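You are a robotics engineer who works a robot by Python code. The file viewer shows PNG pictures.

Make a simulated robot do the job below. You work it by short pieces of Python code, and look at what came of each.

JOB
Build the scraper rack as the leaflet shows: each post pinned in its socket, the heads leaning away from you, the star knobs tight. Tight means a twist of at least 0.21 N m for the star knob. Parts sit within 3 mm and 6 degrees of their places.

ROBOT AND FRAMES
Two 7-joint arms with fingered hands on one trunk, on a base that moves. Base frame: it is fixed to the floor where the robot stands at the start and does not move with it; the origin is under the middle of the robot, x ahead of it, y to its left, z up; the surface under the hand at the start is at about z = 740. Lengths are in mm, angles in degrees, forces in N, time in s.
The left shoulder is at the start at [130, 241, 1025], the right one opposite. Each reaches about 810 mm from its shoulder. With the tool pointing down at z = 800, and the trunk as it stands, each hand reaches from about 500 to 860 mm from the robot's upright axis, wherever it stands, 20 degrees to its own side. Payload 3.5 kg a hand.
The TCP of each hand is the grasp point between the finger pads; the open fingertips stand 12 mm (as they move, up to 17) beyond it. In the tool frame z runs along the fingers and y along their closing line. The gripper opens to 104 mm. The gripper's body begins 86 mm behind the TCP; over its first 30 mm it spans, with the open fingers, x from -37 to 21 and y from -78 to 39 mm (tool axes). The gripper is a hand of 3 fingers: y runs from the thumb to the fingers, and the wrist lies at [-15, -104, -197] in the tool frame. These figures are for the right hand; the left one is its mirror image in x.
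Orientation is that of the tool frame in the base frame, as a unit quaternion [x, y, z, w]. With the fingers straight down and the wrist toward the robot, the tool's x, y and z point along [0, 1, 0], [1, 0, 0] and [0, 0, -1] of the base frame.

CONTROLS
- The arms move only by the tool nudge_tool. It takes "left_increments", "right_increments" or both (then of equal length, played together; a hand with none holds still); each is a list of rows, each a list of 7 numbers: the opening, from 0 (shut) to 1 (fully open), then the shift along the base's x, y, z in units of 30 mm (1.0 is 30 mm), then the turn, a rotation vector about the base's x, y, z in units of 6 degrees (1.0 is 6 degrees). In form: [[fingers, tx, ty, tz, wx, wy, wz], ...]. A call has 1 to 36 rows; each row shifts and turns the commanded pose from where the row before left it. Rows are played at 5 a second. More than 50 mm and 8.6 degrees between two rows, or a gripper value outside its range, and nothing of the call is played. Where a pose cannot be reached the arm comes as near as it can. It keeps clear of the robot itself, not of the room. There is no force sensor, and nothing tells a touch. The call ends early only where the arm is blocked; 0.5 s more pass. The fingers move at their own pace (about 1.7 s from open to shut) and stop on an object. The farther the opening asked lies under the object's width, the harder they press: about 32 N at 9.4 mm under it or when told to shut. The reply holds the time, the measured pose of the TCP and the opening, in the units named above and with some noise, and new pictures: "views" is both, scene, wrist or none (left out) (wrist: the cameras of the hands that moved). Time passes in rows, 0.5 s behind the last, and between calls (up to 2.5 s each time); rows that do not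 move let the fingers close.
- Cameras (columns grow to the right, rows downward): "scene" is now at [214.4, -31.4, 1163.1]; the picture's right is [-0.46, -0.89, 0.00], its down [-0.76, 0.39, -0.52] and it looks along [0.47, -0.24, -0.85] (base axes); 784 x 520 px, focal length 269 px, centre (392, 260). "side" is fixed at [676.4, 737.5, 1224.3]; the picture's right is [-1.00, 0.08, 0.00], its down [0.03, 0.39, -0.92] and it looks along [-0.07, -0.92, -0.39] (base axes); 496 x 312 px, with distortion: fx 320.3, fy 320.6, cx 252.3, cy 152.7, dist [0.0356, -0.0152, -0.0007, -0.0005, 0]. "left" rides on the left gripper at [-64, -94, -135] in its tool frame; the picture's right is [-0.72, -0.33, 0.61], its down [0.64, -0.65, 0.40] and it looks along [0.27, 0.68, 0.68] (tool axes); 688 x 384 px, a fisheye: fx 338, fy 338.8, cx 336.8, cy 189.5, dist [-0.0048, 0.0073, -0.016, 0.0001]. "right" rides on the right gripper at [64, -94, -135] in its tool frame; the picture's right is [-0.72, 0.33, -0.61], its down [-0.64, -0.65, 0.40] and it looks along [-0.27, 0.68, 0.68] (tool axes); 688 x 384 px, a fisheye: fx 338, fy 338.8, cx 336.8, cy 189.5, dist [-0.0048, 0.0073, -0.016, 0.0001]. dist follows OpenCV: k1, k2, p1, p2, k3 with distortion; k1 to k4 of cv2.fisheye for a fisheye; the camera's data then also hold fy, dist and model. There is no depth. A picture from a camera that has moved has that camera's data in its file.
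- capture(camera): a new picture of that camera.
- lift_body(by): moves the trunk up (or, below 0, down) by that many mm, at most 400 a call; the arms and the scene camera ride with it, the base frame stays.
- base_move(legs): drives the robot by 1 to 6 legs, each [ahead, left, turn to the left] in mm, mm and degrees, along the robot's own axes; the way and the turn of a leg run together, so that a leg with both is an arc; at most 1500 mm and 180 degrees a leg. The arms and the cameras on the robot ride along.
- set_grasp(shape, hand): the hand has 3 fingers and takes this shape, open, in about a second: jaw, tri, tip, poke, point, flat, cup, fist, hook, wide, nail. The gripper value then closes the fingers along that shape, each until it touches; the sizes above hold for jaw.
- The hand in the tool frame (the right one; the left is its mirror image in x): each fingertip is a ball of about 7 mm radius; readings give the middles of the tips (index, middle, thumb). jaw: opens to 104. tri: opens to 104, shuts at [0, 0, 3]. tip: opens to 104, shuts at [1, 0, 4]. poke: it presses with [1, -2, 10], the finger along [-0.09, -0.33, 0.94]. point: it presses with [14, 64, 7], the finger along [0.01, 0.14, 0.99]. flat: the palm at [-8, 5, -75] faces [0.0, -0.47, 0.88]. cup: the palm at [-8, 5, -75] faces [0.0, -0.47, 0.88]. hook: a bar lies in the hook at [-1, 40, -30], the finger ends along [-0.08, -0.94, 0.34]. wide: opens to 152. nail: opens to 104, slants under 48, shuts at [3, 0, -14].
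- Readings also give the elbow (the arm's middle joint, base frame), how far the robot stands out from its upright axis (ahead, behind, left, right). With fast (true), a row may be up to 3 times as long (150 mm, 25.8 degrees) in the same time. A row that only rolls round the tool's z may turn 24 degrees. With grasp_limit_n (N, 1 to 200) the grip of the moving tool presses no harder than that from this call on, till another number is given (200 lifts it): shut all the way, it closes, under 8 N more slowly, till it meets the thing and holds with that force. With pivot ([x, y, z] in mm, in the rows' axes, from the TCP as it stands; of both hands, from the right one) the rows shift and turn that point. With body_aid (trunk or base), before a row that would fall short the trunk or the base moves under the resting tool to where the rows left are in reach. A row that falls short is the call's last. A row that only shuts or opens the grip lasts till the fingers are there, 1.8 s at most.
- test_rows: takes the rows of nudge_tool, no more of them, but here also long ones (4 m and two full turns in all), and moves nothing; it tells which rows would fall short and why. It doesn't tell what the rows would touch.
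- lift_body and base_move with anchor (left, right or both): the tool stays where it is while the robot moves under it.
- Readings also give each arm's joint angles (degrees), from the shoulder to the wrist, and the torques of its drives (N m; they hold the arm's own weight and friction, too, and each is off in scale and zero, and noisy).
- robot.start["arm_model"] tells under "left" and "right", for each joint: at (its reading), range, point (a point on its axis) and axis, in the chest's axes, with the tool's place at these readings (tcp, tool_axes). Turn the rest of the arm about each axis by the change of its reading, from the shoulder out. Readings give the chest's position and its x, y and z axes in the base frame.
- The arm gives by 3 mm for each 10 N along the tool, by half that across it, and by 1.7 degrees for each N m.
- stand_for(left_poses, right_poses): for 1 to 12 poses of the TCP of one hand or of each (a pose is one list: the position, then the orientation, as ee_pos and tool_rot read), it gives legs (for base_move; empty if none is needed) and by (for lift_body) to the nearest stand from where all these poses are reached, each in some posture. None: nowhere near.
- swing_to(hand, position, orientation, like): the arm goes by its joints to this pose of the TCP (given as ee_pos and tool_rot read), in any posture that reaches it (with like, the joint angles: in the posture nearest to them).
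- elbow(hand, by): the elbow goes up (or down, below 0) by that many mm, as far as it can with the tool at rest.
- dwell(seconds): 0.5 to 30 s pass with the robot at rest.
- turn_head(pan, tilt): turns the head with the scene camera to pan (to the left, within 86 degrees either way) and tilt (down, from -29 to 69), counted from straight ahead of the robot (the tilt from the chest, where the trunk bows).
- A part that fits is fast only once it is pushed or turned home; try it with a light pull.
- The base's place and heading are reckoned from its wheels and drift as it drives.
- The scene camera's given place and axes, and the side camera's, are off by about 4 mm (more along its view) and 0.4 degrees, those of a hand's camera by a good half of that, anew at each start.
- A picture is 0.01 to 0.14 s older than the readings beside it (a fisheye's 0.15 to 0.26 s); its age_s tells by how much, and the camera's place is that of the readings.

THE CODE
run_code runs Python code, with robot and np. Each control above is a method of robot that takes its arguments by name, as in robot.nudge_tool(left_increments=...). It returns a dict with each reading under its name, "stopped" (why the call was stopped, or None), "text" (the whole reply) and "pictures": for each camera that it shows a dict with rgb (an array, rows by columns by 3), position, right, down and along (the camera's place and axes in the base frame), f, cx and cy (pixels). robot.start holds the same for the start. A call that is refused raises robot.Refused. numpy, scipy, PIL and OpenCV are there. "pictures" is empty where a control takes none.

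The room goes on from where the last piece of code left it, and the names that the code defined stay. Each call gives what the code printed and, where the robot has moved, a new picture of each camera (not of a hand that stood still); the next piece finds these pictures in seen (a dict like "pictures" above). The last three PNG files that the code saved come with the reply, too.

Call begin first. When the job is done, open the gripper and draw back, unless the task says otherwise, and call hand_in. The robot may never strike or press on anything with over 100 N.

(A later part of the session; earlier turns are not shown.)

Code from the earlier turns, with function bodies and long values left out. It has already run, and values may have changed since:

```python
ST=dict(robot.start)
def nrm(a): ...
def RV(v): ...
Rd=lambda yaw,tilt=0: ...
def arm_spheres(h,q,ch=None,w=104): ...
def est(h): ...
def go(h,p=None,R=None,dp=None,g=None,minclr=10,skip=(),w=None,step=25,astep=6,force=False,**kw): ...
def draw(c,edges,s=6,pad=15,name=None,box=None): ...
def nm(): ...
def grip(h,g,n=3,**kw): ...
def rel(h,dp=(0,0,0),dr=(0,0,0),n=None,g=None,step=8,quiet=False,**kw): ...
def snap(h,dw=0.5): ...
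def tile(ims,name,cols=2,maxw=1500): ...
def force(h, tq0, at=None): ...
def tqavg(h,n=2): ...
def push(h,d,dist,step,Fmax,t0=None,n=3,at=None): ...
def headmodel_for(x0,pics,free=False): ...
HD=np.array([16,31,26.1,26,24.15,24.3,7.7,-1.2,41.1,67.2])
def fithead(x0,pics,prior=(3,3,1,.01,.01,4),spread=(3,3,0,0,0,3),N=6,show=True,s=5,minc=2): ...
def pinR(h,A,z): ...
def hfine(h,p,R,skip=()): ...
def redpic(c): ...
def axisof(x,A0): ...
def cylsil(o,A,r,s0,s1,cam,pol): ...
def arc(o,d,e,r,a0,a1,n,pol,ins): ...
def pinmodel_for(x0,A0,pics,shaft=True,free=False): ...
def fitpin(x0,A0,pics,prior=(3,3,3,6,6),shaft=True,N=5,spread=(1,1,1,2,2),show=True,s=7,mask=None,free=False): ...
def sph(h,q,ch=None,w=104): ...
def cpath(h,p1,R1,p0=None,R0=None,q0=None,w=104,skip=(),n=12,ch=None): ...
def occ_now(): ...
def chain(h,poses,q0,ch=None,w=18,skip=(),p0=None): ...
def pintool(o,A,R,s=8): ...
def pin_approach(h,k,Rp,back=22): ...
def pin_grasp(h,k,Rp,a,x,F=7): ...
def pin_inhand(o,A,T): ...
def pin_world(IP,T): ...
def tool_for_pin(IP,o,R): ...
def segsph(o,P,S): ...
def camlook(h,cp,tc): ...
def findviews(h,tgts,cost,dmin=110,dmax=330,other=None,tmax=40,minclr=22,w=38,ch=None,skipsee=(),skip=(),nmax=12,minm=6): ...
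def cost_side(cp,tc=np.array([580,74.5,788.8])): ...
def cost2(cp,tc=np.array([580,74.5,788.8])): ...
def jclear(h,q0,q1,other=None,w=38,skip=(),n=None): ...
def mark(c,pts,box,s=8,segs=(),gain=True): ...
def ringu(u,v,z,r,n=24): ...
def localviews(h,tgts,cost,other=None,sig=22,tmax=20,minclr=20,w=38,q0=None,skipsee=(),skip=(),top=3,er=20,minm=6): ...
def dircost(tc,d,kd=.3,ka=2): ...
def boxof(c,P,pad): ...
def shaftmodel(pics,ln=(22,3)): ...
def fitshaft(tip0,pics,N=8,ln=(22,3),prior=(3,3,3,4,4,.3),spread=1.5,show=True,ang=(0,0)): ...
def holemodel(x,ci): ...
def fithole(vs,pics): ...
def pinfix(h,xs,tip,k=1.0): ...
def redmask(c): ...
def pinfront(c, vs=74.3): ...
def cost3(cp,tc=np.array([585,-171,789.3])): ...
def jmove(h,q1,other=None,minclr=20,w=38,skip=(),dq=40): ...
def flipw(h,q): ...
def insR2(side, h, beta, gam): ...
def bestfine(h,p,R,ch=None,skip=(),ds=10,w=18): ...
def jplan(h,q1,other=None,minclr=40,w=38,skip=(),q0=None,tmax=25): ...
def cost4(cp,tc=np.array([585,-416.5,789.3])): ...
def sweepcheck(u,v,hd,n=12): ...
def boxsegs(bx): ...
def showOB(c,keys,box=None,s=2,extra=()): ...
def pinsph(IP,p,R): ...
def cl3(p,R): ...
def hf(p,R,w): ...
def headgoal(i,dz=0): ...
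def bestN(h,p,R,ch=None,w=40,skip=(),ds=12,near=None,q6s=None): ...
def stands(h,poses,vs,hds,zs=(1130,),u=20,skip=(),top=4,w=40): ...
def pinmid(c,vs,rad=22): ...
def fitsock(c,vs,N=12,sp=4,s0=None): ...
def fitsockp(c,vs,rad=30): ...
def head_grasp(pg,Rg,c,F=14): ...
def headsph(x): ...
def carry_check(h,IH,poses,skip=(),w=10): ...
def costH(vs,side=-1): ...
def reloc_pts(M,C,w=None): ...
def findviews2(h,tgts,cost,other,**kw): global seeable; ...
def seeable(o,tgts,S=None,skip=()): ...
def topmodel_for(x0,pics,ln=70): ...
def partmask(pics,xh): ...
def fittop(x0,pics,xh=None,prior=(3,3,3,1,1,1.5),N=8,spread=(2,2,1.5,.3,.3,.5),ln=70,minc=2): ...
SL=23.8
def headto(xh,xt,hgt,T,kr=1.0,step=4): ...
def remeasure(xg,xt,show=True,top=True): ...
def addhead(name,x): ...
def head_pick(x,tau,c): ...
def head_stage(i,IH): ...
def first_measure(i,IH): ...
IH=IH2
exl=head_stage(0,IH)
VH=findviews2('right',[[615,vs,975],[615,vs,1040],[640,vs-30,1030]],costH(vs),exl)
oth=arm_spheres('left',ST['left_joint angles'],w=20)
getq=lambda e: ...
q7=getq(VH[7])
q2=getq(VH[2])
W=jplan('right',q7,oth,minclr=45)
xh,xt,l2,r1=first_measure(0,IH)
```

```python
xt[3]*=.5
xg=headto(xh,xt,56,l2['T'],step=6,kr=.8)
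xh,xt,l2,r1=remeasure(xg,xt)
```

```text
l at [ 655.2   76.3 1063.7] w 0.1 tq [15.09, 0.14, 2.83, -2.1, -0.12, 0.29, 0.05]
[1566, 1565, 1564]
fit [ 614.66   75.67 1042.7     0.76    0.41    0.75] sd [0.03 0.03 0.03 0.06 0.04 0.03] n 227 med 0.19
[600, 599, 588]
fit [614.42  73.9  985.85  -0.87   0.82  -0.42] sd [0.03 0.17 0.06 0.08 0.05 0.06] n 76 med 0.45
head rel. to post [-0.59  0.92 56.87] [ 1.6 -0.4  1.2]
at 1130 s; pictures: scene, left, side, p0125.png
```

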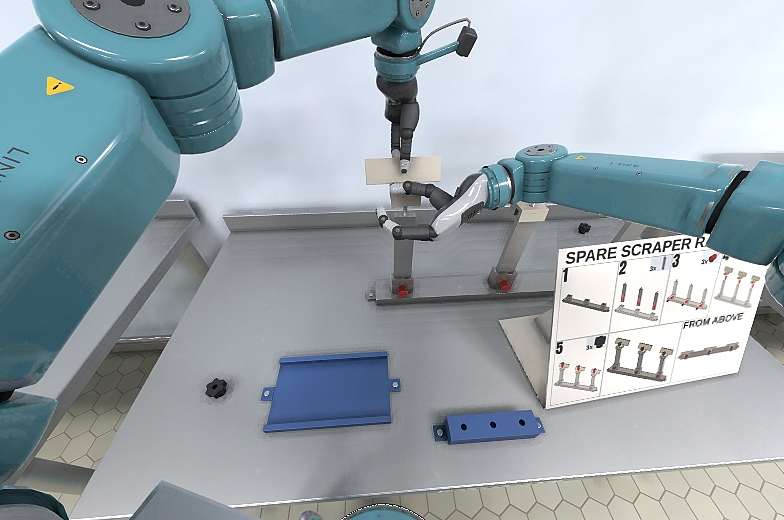

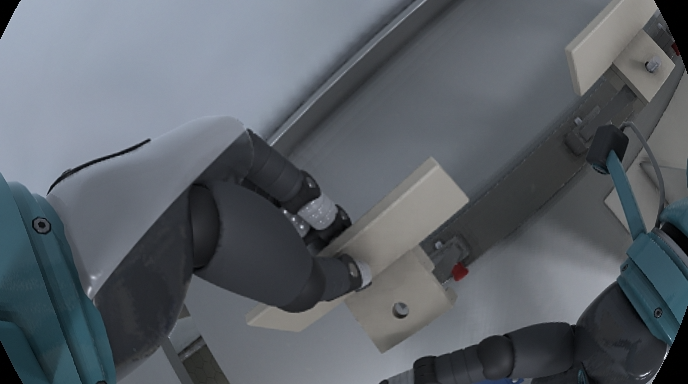

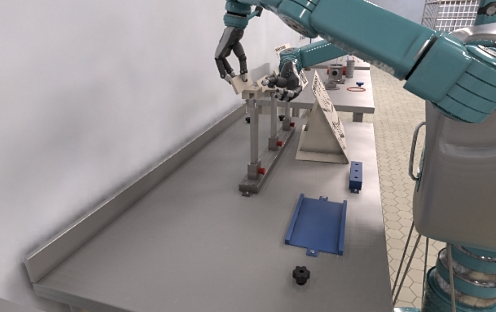

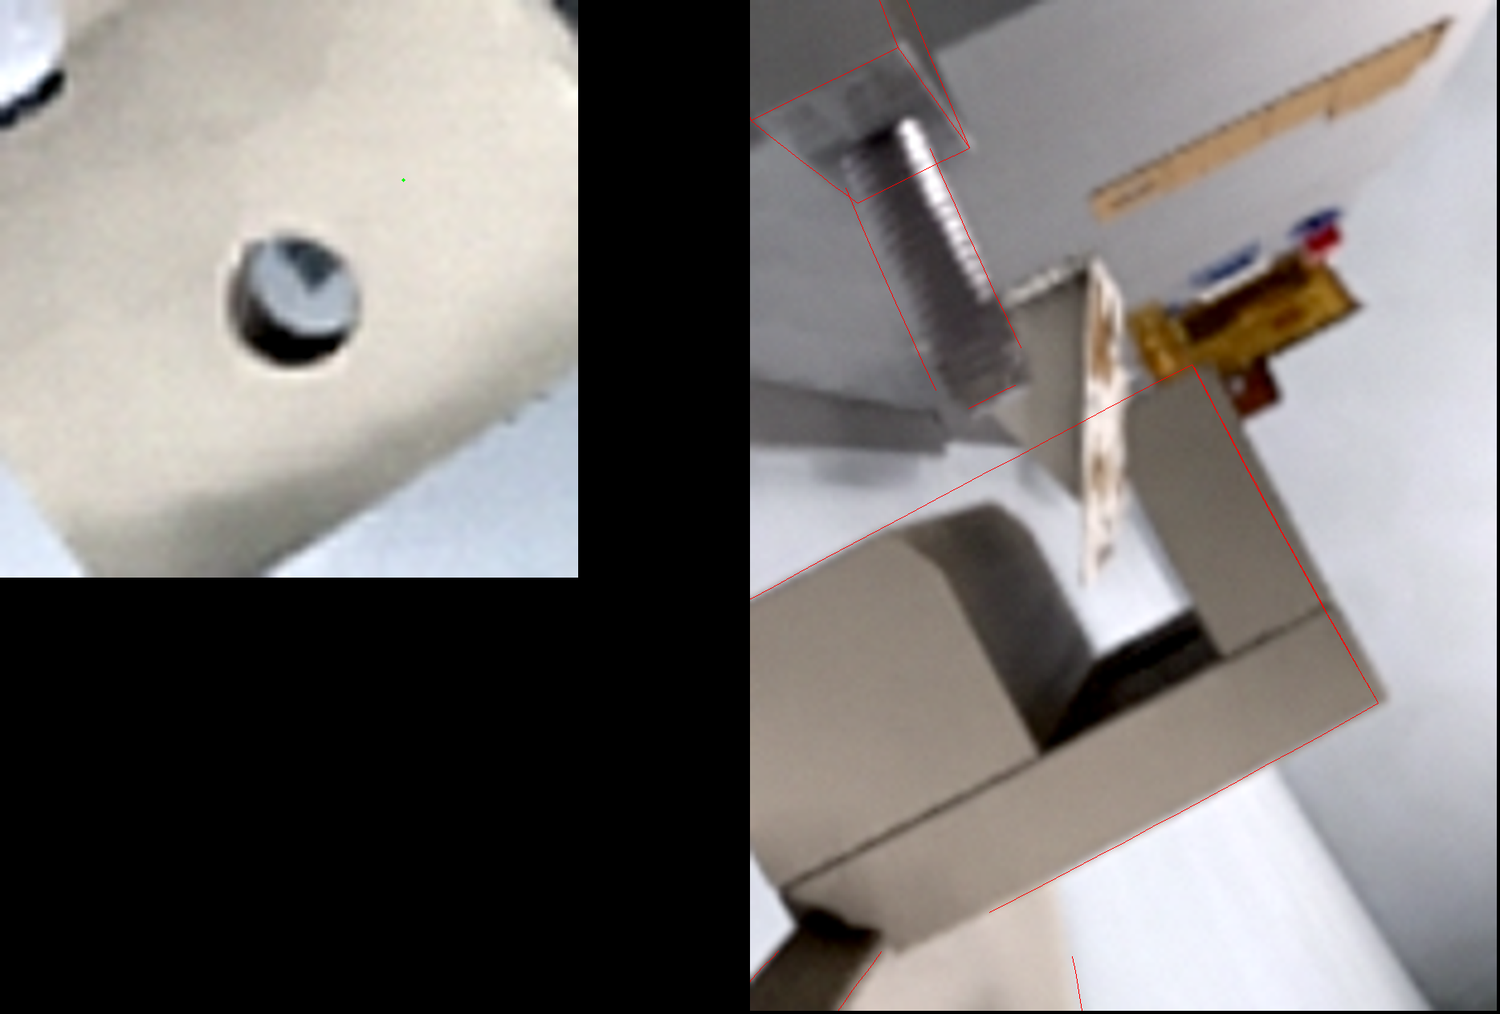

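```python
xt[1]=74.4;xt[3]=-.5
xg=headto(xh,xt,33,l2['T'],step=4,kr=.8)
xh,xt,l2,r1=remeasure(xg,xt)
```

```text
l at [ 656.2   74.3 1039.6] w 0.1 tq [16.29, -0.45, 3.52, -2.93, -0.09, 0.14, -0.03]
[1997, 1994, 1520]
fit [ 615.15   74.41 1017.83   -1.84    2.32   -0.25] sd [0.02 0.03 0.02 0.02 0.03 0.03] n 259 med 0.3
[419, 419, 419]
fit [614.07  73.89 986.13  -0.58   0.18  -0.15] sd [0.05 0.19 0.08 0.1  0.07 0.06] n 49 med 0.15
head rel. to post [ 0.99  0.2  31.71] [-1.3  2.1 -0.1]
at 1133 s; pictures: scene, left, side, p0126.png
```

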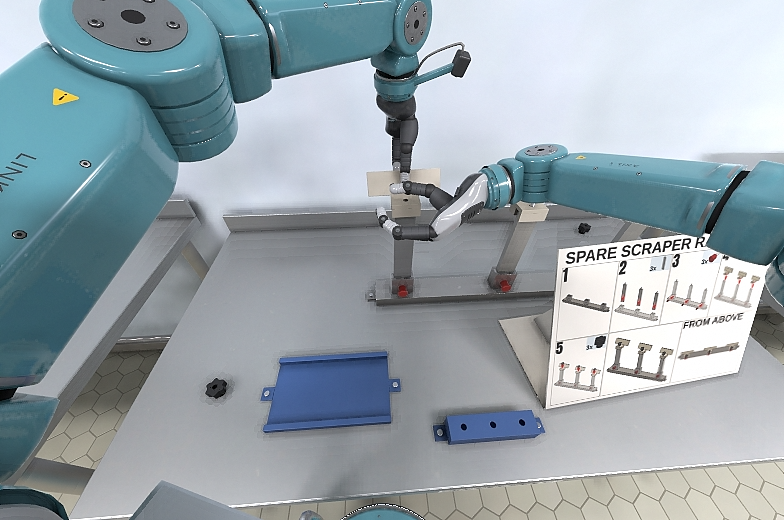

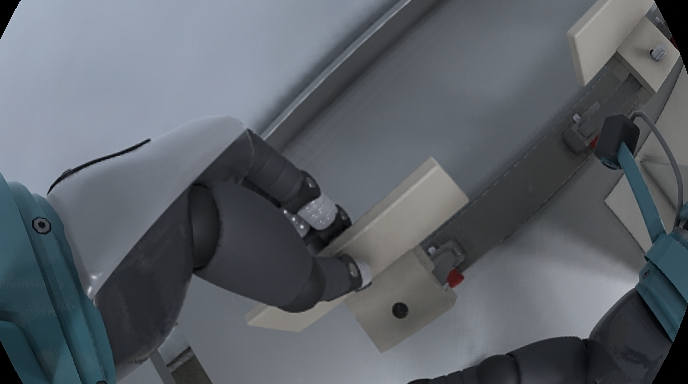

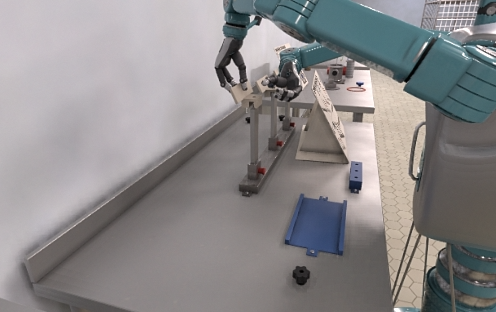

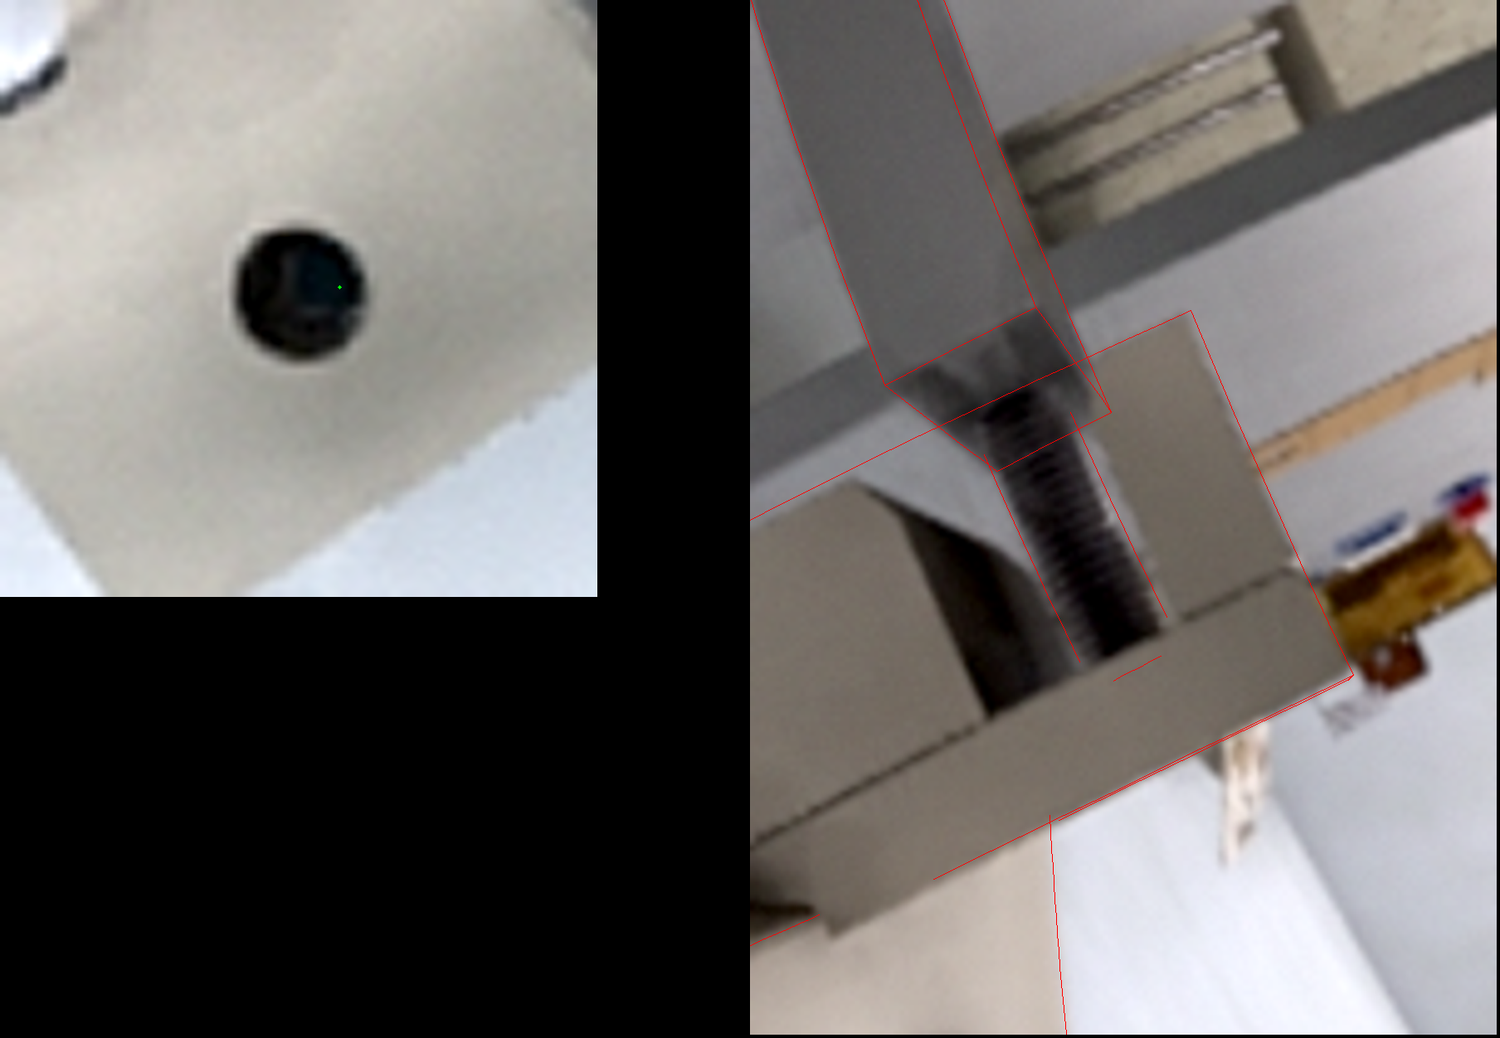

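```python
rel('left',[-.7,-.1,0],[.7,-1.4,0],n=2,pivot=xh[:3]-l2['T'][0])
t0=tqavg('left');dn=-RV(xt[3:6])[:,2];dn=nrm(dn+[0,0,-1])
push('left',dn,22,2,3,t0)
```

```text
l at [ 655.    74.6 1040.7] w 0.1 tq [16.15, -0.03, 4.2, -2.84, -0.03, 0.09, -0.09]
2.0 [ 655.4   74.3 1038.9] F [-0.  -0.1 -0.1] w 2.0
4.0 [ 656.4   74.9 1036.3] F [ 0.1 -0.  -0.5] w 2.0
6.0 [ 655.7   74.7 1033.6] F [ 0.5 -0.1 -0.1] w 2.0
8.0 [ 656.7   74.1 1032.9] F [ 0.7 -0.3 -0.8] w 2.0
10.0 [ 656.2   73.3 1030.9] F [-0.1  0.2 -0.2] w 2.0
12.0 [ 655.2   73.7 1028. ] F [ 0.5  0.1 -0.3] w 2.0
14.0 [ 655.9   73.8 1025.4] F [-0.2 -0.   0.6] w 2.0
16.0 [ 656.5   73.1 1023.8] F [ 0.5 -0.3 -0.6] w 2.0
18.0 [ 657.    74.7 1022.1] F [ 0.4 -0.1 -0. ] w 2.0
20.0 [ 655.9   74.3 1019.9] F [0.3 0.2 0.6] w 2.0
22.0 [ 656.    73.8 1018. ] F [0.3 0.  1. ] w 2.0
at 1145 s; pictures: scene, left, side
```

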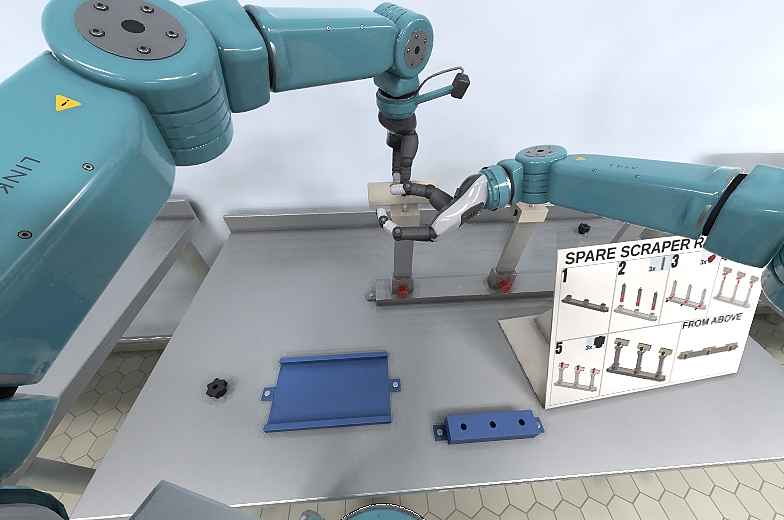

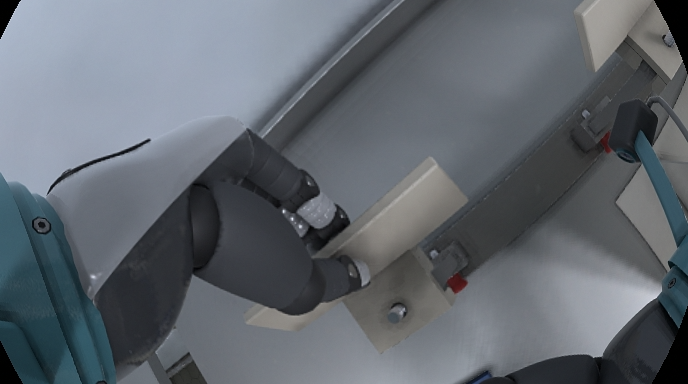

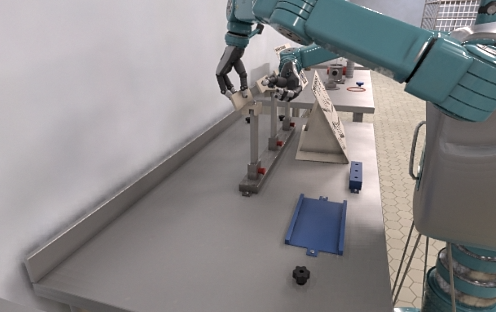

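```python
push('left',dn,7.5,1.5,3.2,t0)
xg=np.r_[xt[:3]+[0,0,6.4],xt[3:6]]
xh,xt2,l2,r1=remeasure(xg,xt,top=False)
```

```text
1.5 [ 654.5   73.9 1016.6] F [ 0.2 -0.1  0.5] w 2.1
3.0 [ 654.8   73.5 1015.1] F [-0.4  0.4  0.4] w 2.1
4.5 [ 655.7   74.1 1014.1] F [-0.5  0.4 -1.3] w 2.2
6.0 [ 655.6   74.3 1013.7] F [-1.1  0.7 -3.2] w 1.7
[1726, 1720, 1389]
fit [614.77  74.89 995.05  -0.34   3.16  -0.61] sd [0.02 0.03 0.02 0.03 0.04 0.02] n 292 med 0.34
head rel. to post [0.67 0.9  8.93] [ 0.2  3.  -0.5]
at 1149 s; pictures: scene, left, side, p0127.png
```

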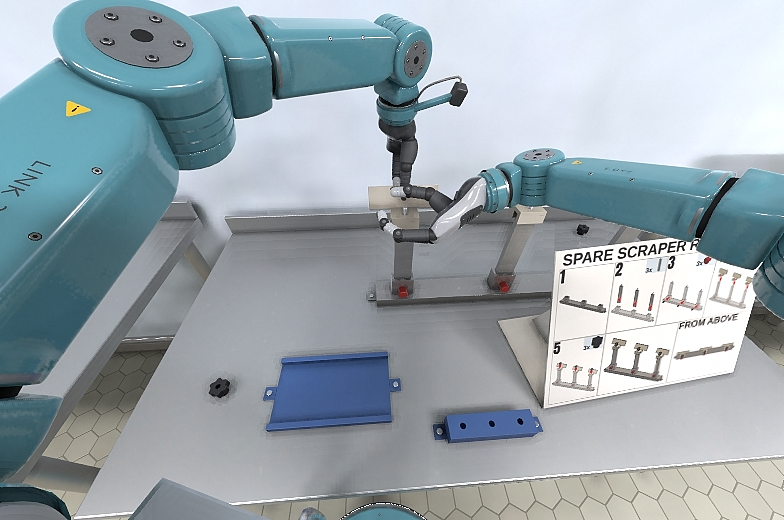

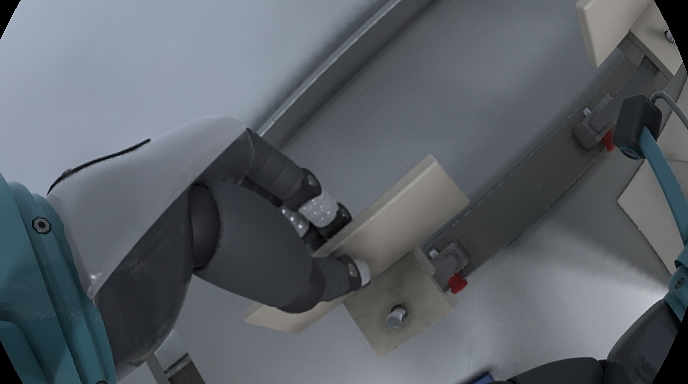

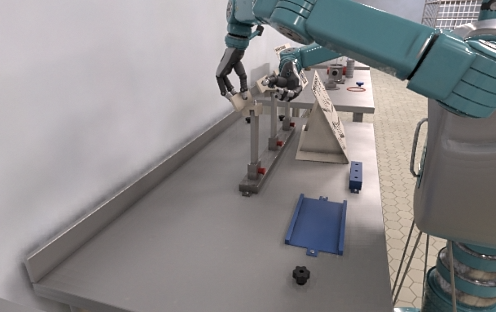

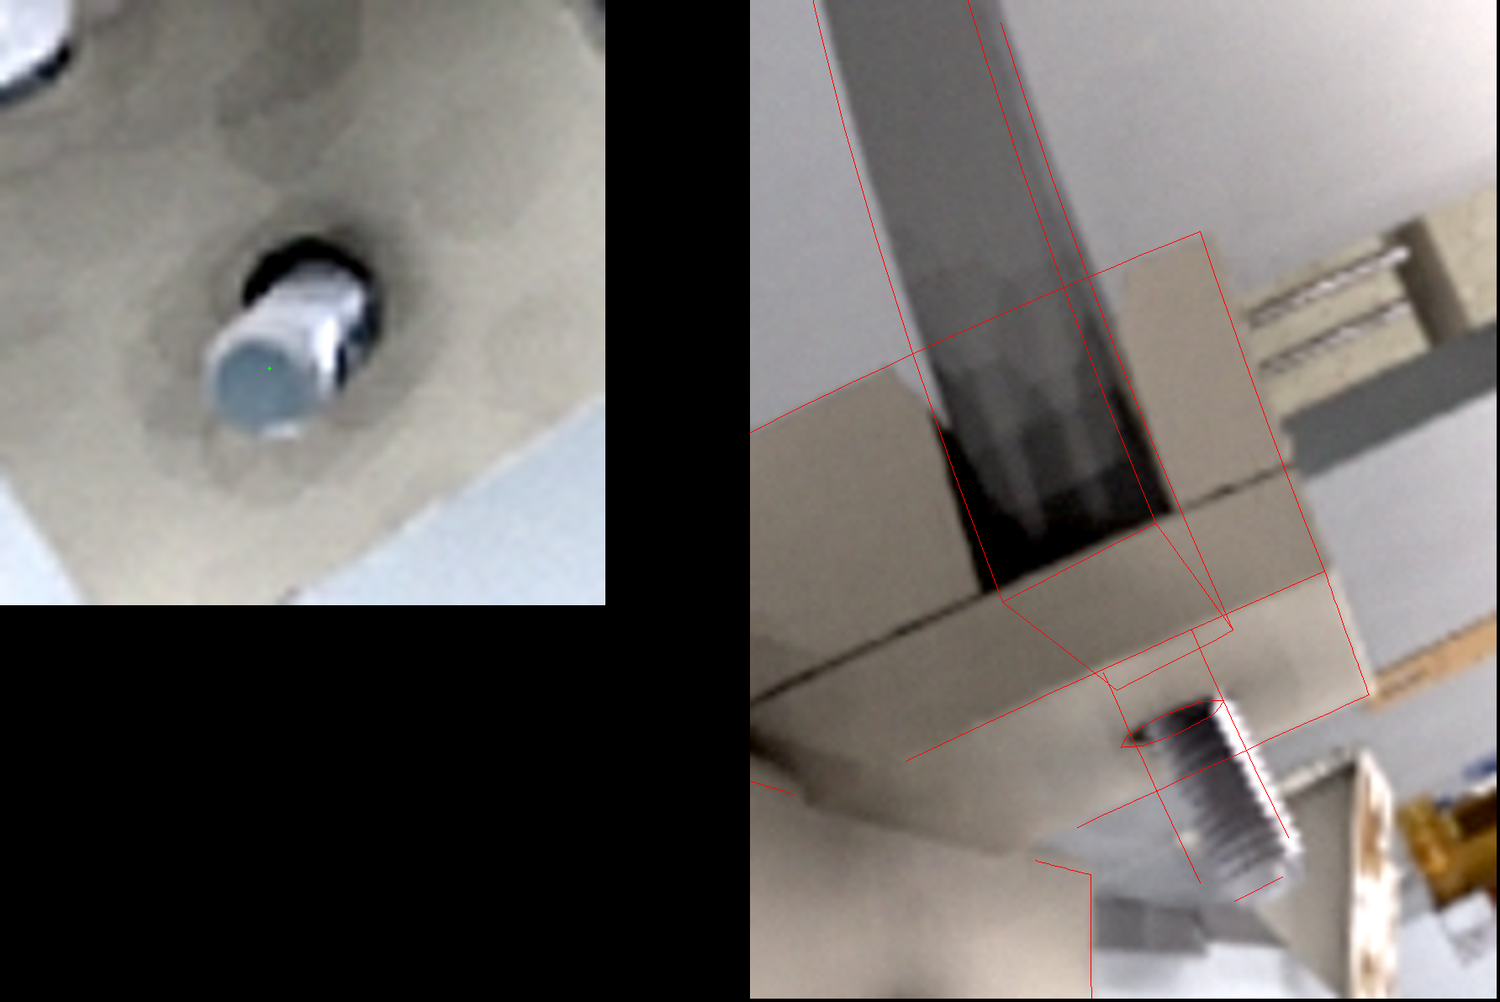

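```python
rel('left',[0,0,2.5],n=2)
rel('left',[.3,0,0],[0,-2.5,0],n=3,pivot=xh[:3]-[0,0,8]-l2['T'][0])
t0b=tqavg('left');print(force('left',t0))
push('left',dn,4,1,3.2,t0)
xh,xt2,l2,r1=remeasure(xg+[0,0,1,0,0,0],xt,top=False)
```

```text
l at [ 656.1   74.9 1014.2] w 1.2 tq [16.09, 0.18, 3.79, -1.75, -0.17, 0.22, 0.07]
l at [ 655.3   73.7 1016.6] w 1.2 tq [15.67, 0.69, 3.81, -2.39, -0.25, 0.32, 0.07]
[ 0.02  0.02 -0.05]
1.0 [ 655.1   74.5 1015.7] F [-0.1  0.4 -0.6] w 1.3
2.0 [ 655.5   74.2 1014.9] F [ 0.   0.2 -1.1] w 1.3
3.0 [ 655.2   74.  1014.1] F [-0.7 -0.5 -2.4] w 1.4
4.0 [ 654.6   74.1 1013.9] F [-0.7 -0.4 -4.6] w 1.4
[1772, 1291, 1265]
fit [614.33  74.56 994.97  -0.16   3.24  -0.61] sd [0.02 0.03 0.02 0.03 0.04 0.02] n 267 med 0.24
head rel. to post [0.23 0.58 8.85] [ 0.4  3.1 -0.5]
at 1155 s; pictures: scene, side, p0128.png
```

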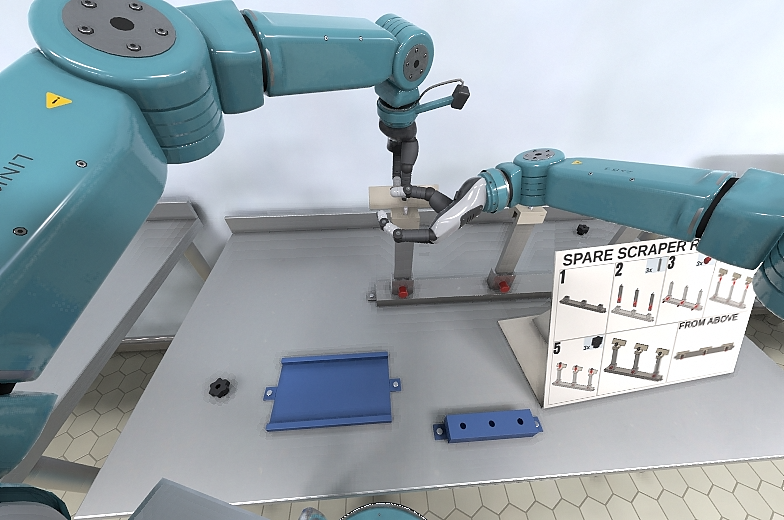

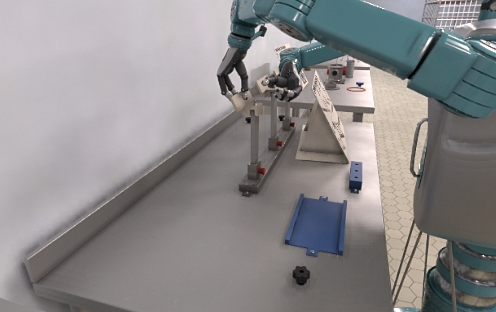

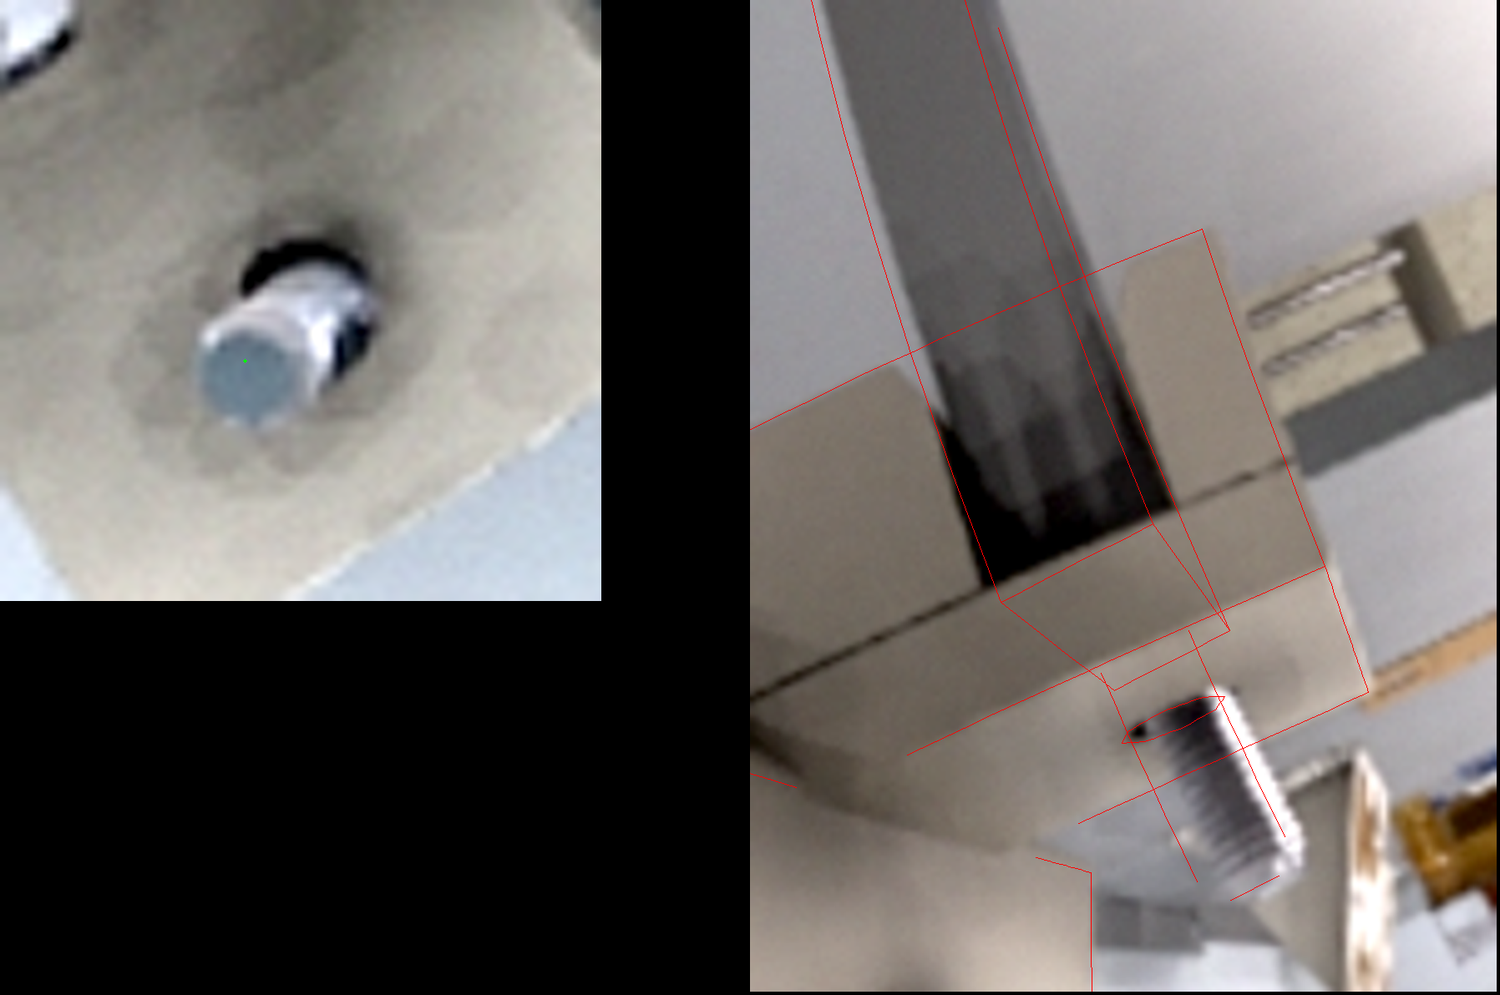

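```python
rel('left',[0,0,1.5],n=2)
grip('left',30/104,n=3)
Tz=est('left')[1][:,2]
xh,xt2,l2,r1=remeasure(xg+[0,0,1,0,0,0],xt,top=False)
```

```text
l at [ 654.8   74.1 1014.2] w 1.5 tq [14.65, -0.59, 4.1, -2.04, -0.07, 0.02, -0.04]
l width 28.6 tips [[-5.7, 22.0, 3.4], [12.0, 22.2, 4.9], [0.1, -22.9, 3.3]] None
[1253, 1159, 1039]
fit [614.14  74.8  995.11  -0.37   2.74  -1.18] sd [0.04 0.03 0.02 0.04 0.06 0.04] n 193 med 0.34
head rel. to post [0.04 0.81 8.99] [ 0.2  2.6 -1. ]
at 1159 s; pictures: scene, left, side, p0129.png
```

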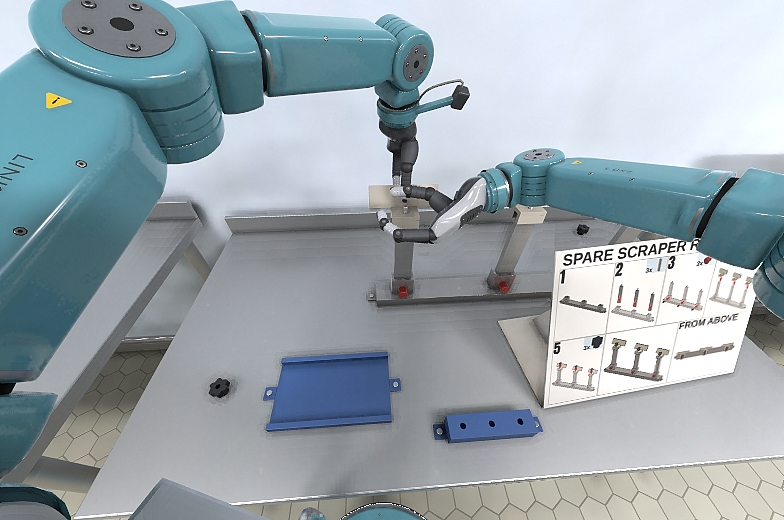

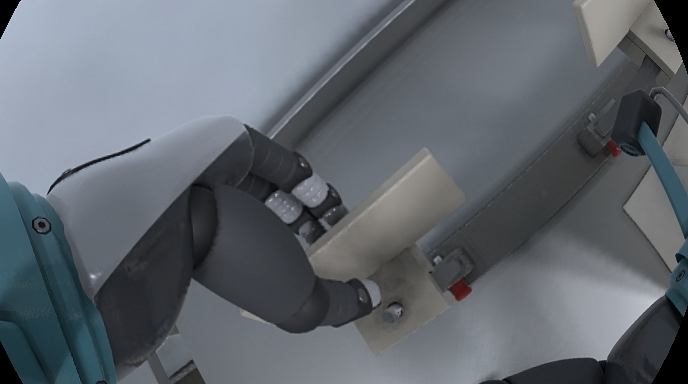

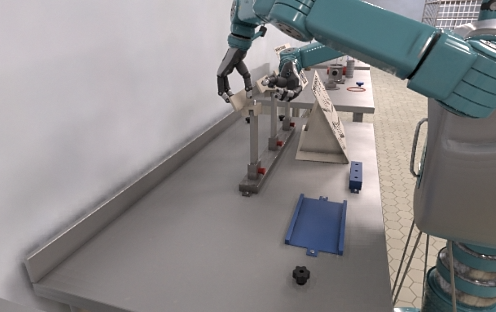

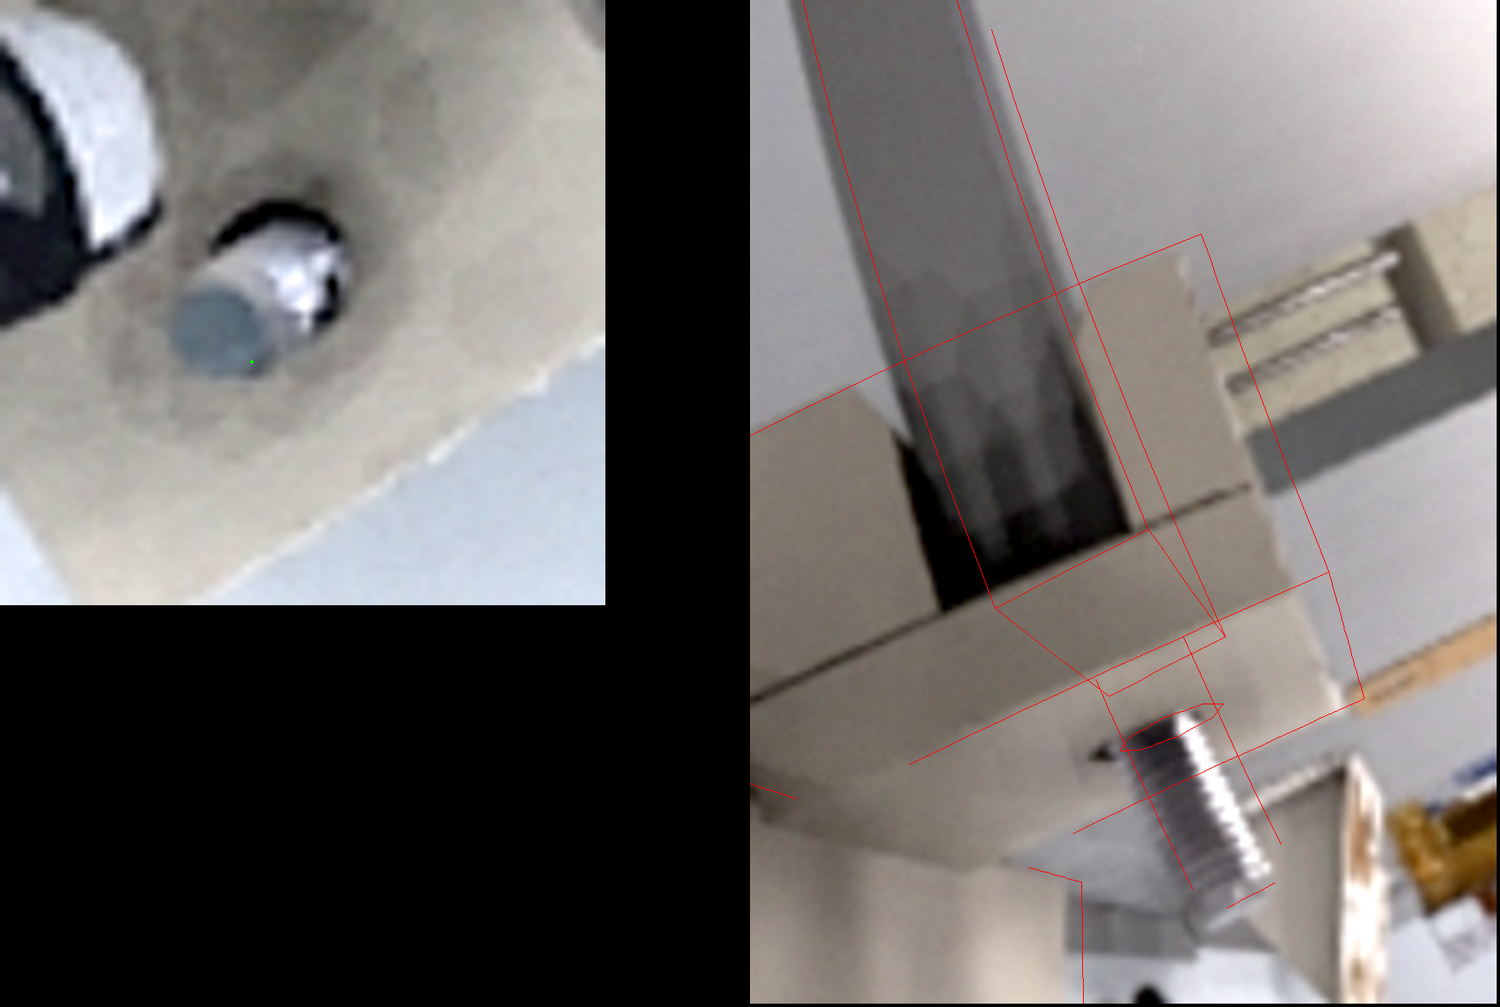

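```python
rel('left',-Tz*45,step=6)
l2=snap('left');r1=snap('right')
xh=fithead([617,74.8,994,0,3,0],[l2,r1],prior=(3,3,3,3,3,3),N=8,spread=(1,1,1,1,1,1),show=False);mh=headmodel_for(xh,[l2,r1])
xt2,mt=fittop([616.5,74.4,986,0,.5,0],[r1],xh,prior=(1.5,.2,1.5,.1,.8,.1),N=5,spread=(.7,0,.7,0,.2,0))
print(SL,HD)
tile([draw(l2,mh(xh,0)+mt(xt2,0),s=5,pad=8),draw(r1,mh(xh,1)+mt(xt2,0),s=6,box=boxof(r1,[xh[:3],xh[:3]-[0,0,60],xh[:3]+[30,0,20],xh[:3]-[20,0,-20]],22))],nm())
```

```text
l at [ 671.7   73.8 1055.5] w 28.6 tq [15.87, 0.94, 3.12, -1.69, -0.19, 0.18, 0.03]
[2199, 2193, 2191, 2188, 2188, 2184, 1974, 1827]
fit [616.99  75.65 994.79  -0.04   4.44  -0.49] sd [0.02 0.03 0.02 0.02 0.02 0.02] n 346 med 0.19
[280, 280, 271, 256, 102]
fit [615.77  74.13 987.4   -0.06   0.8   -0.08] sd [0.04 0.19 0.08 0.1  0.05 0.07] n 31 med 0.13
23.8 [16.   31.   26.1  26.   24.15 24.3   7.7  -1.2  41.1  67.2 ]
at 1162 s; pictures: scene, left, side, p0130.png
```

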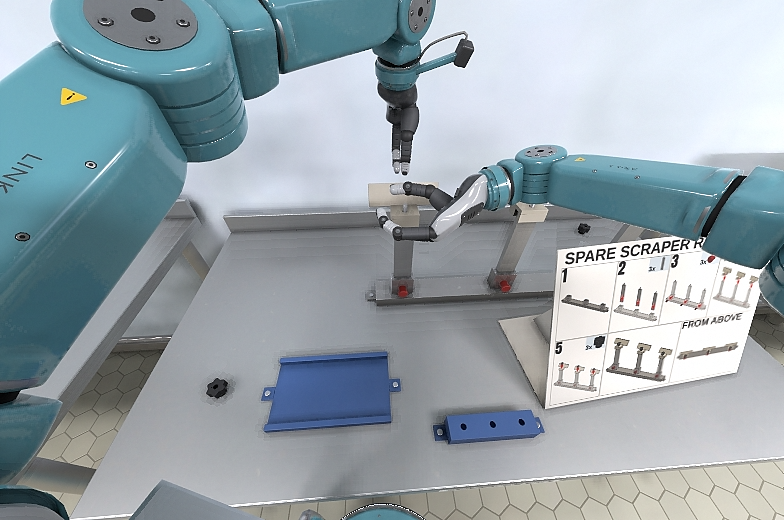

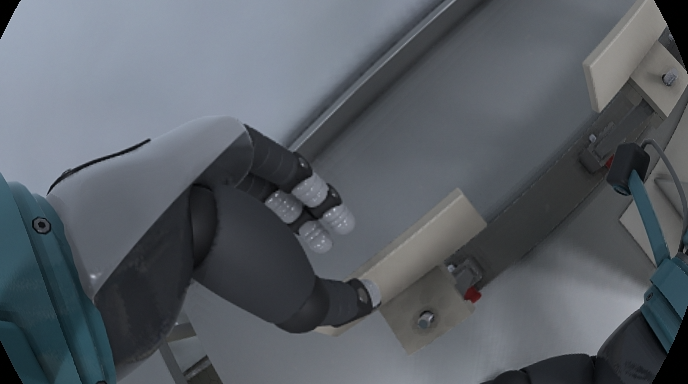

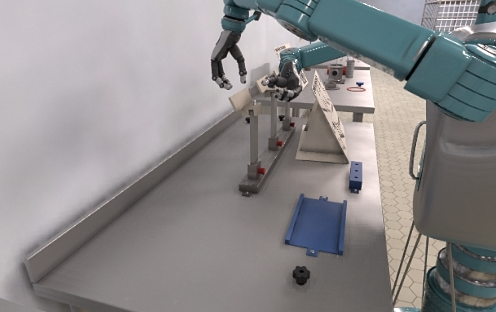

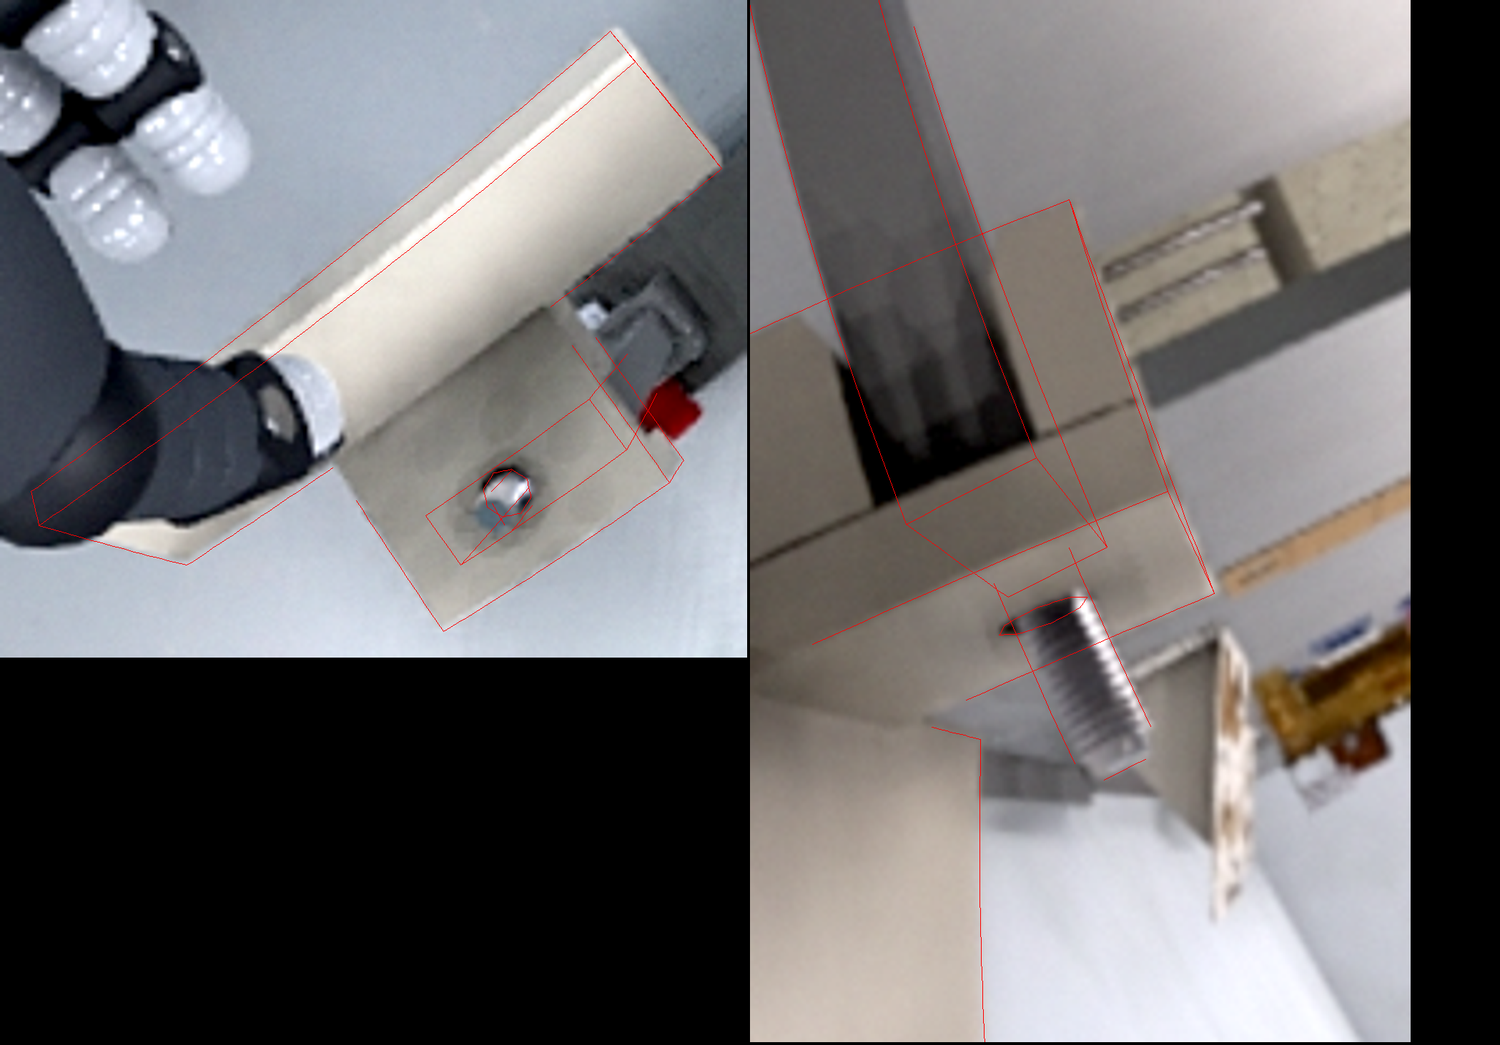

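```python
addhead('hd1',np.array([616,74.5,993,0,2,0]))
oth=arm_spheres('left',ST['left_joint angles'],w=30)
jmove('right',q7,other=oth,minclr=15)
jmove('right',[127,30,-110,89,-5,73,25],other=oth,minclr=30)
go('left',dp=[-10,20,70],minclr=5)
for yaw in (0,-30,-60,-90,-120,30,60,90):
    R=Rd(yaw,0)
    q_,s_=bestN('left',[403,440,765],R,skip=('knob1','table'))
    print(yaw,R[:,1].round(2),None if q_ is None else q_.round(),round(s_))
```

```text
jpath (31.1, 'hd2_1', 27)
r at [ 531.4  109.6 1071. ] q [112, 18, -113, 76, 14, 60, -37]
jpath (58.6, 'hd2_1', 27)
r at [ 434.    26.4 1097.7] q [123, 31, -106, 89, -9, 73, 28]
l at [ 661.4   94.1 1125.6] err [-0.2  0.6  0.8] [-0.1 -0.1 -0. ] w 28.6 q [130, 6, -111, 36, 110, -93, 44] clr (26.2, 'hd1_1', 0)
0 [1. 0. 0.] None -99
-30 [ 0.87 -0.5   0.  ] None -99
-60 [ 0.5  -0.87  0.  ] None -99
-90 [ 0. -1.  0.] None -99
-120 [-0.5  -0.87  0.  ] [-27.  67.  20. 113. 103. -81. -95.] 74
30 [0.87 0.5  0.  ] None -99
60 [0.5  0.87 0.  ] None -99
90 [0. 1. 0.] [  89.   70. -119.  137. -123.  104.    3.] 55
at 1167 s; pictures: scene, right, left, side
```

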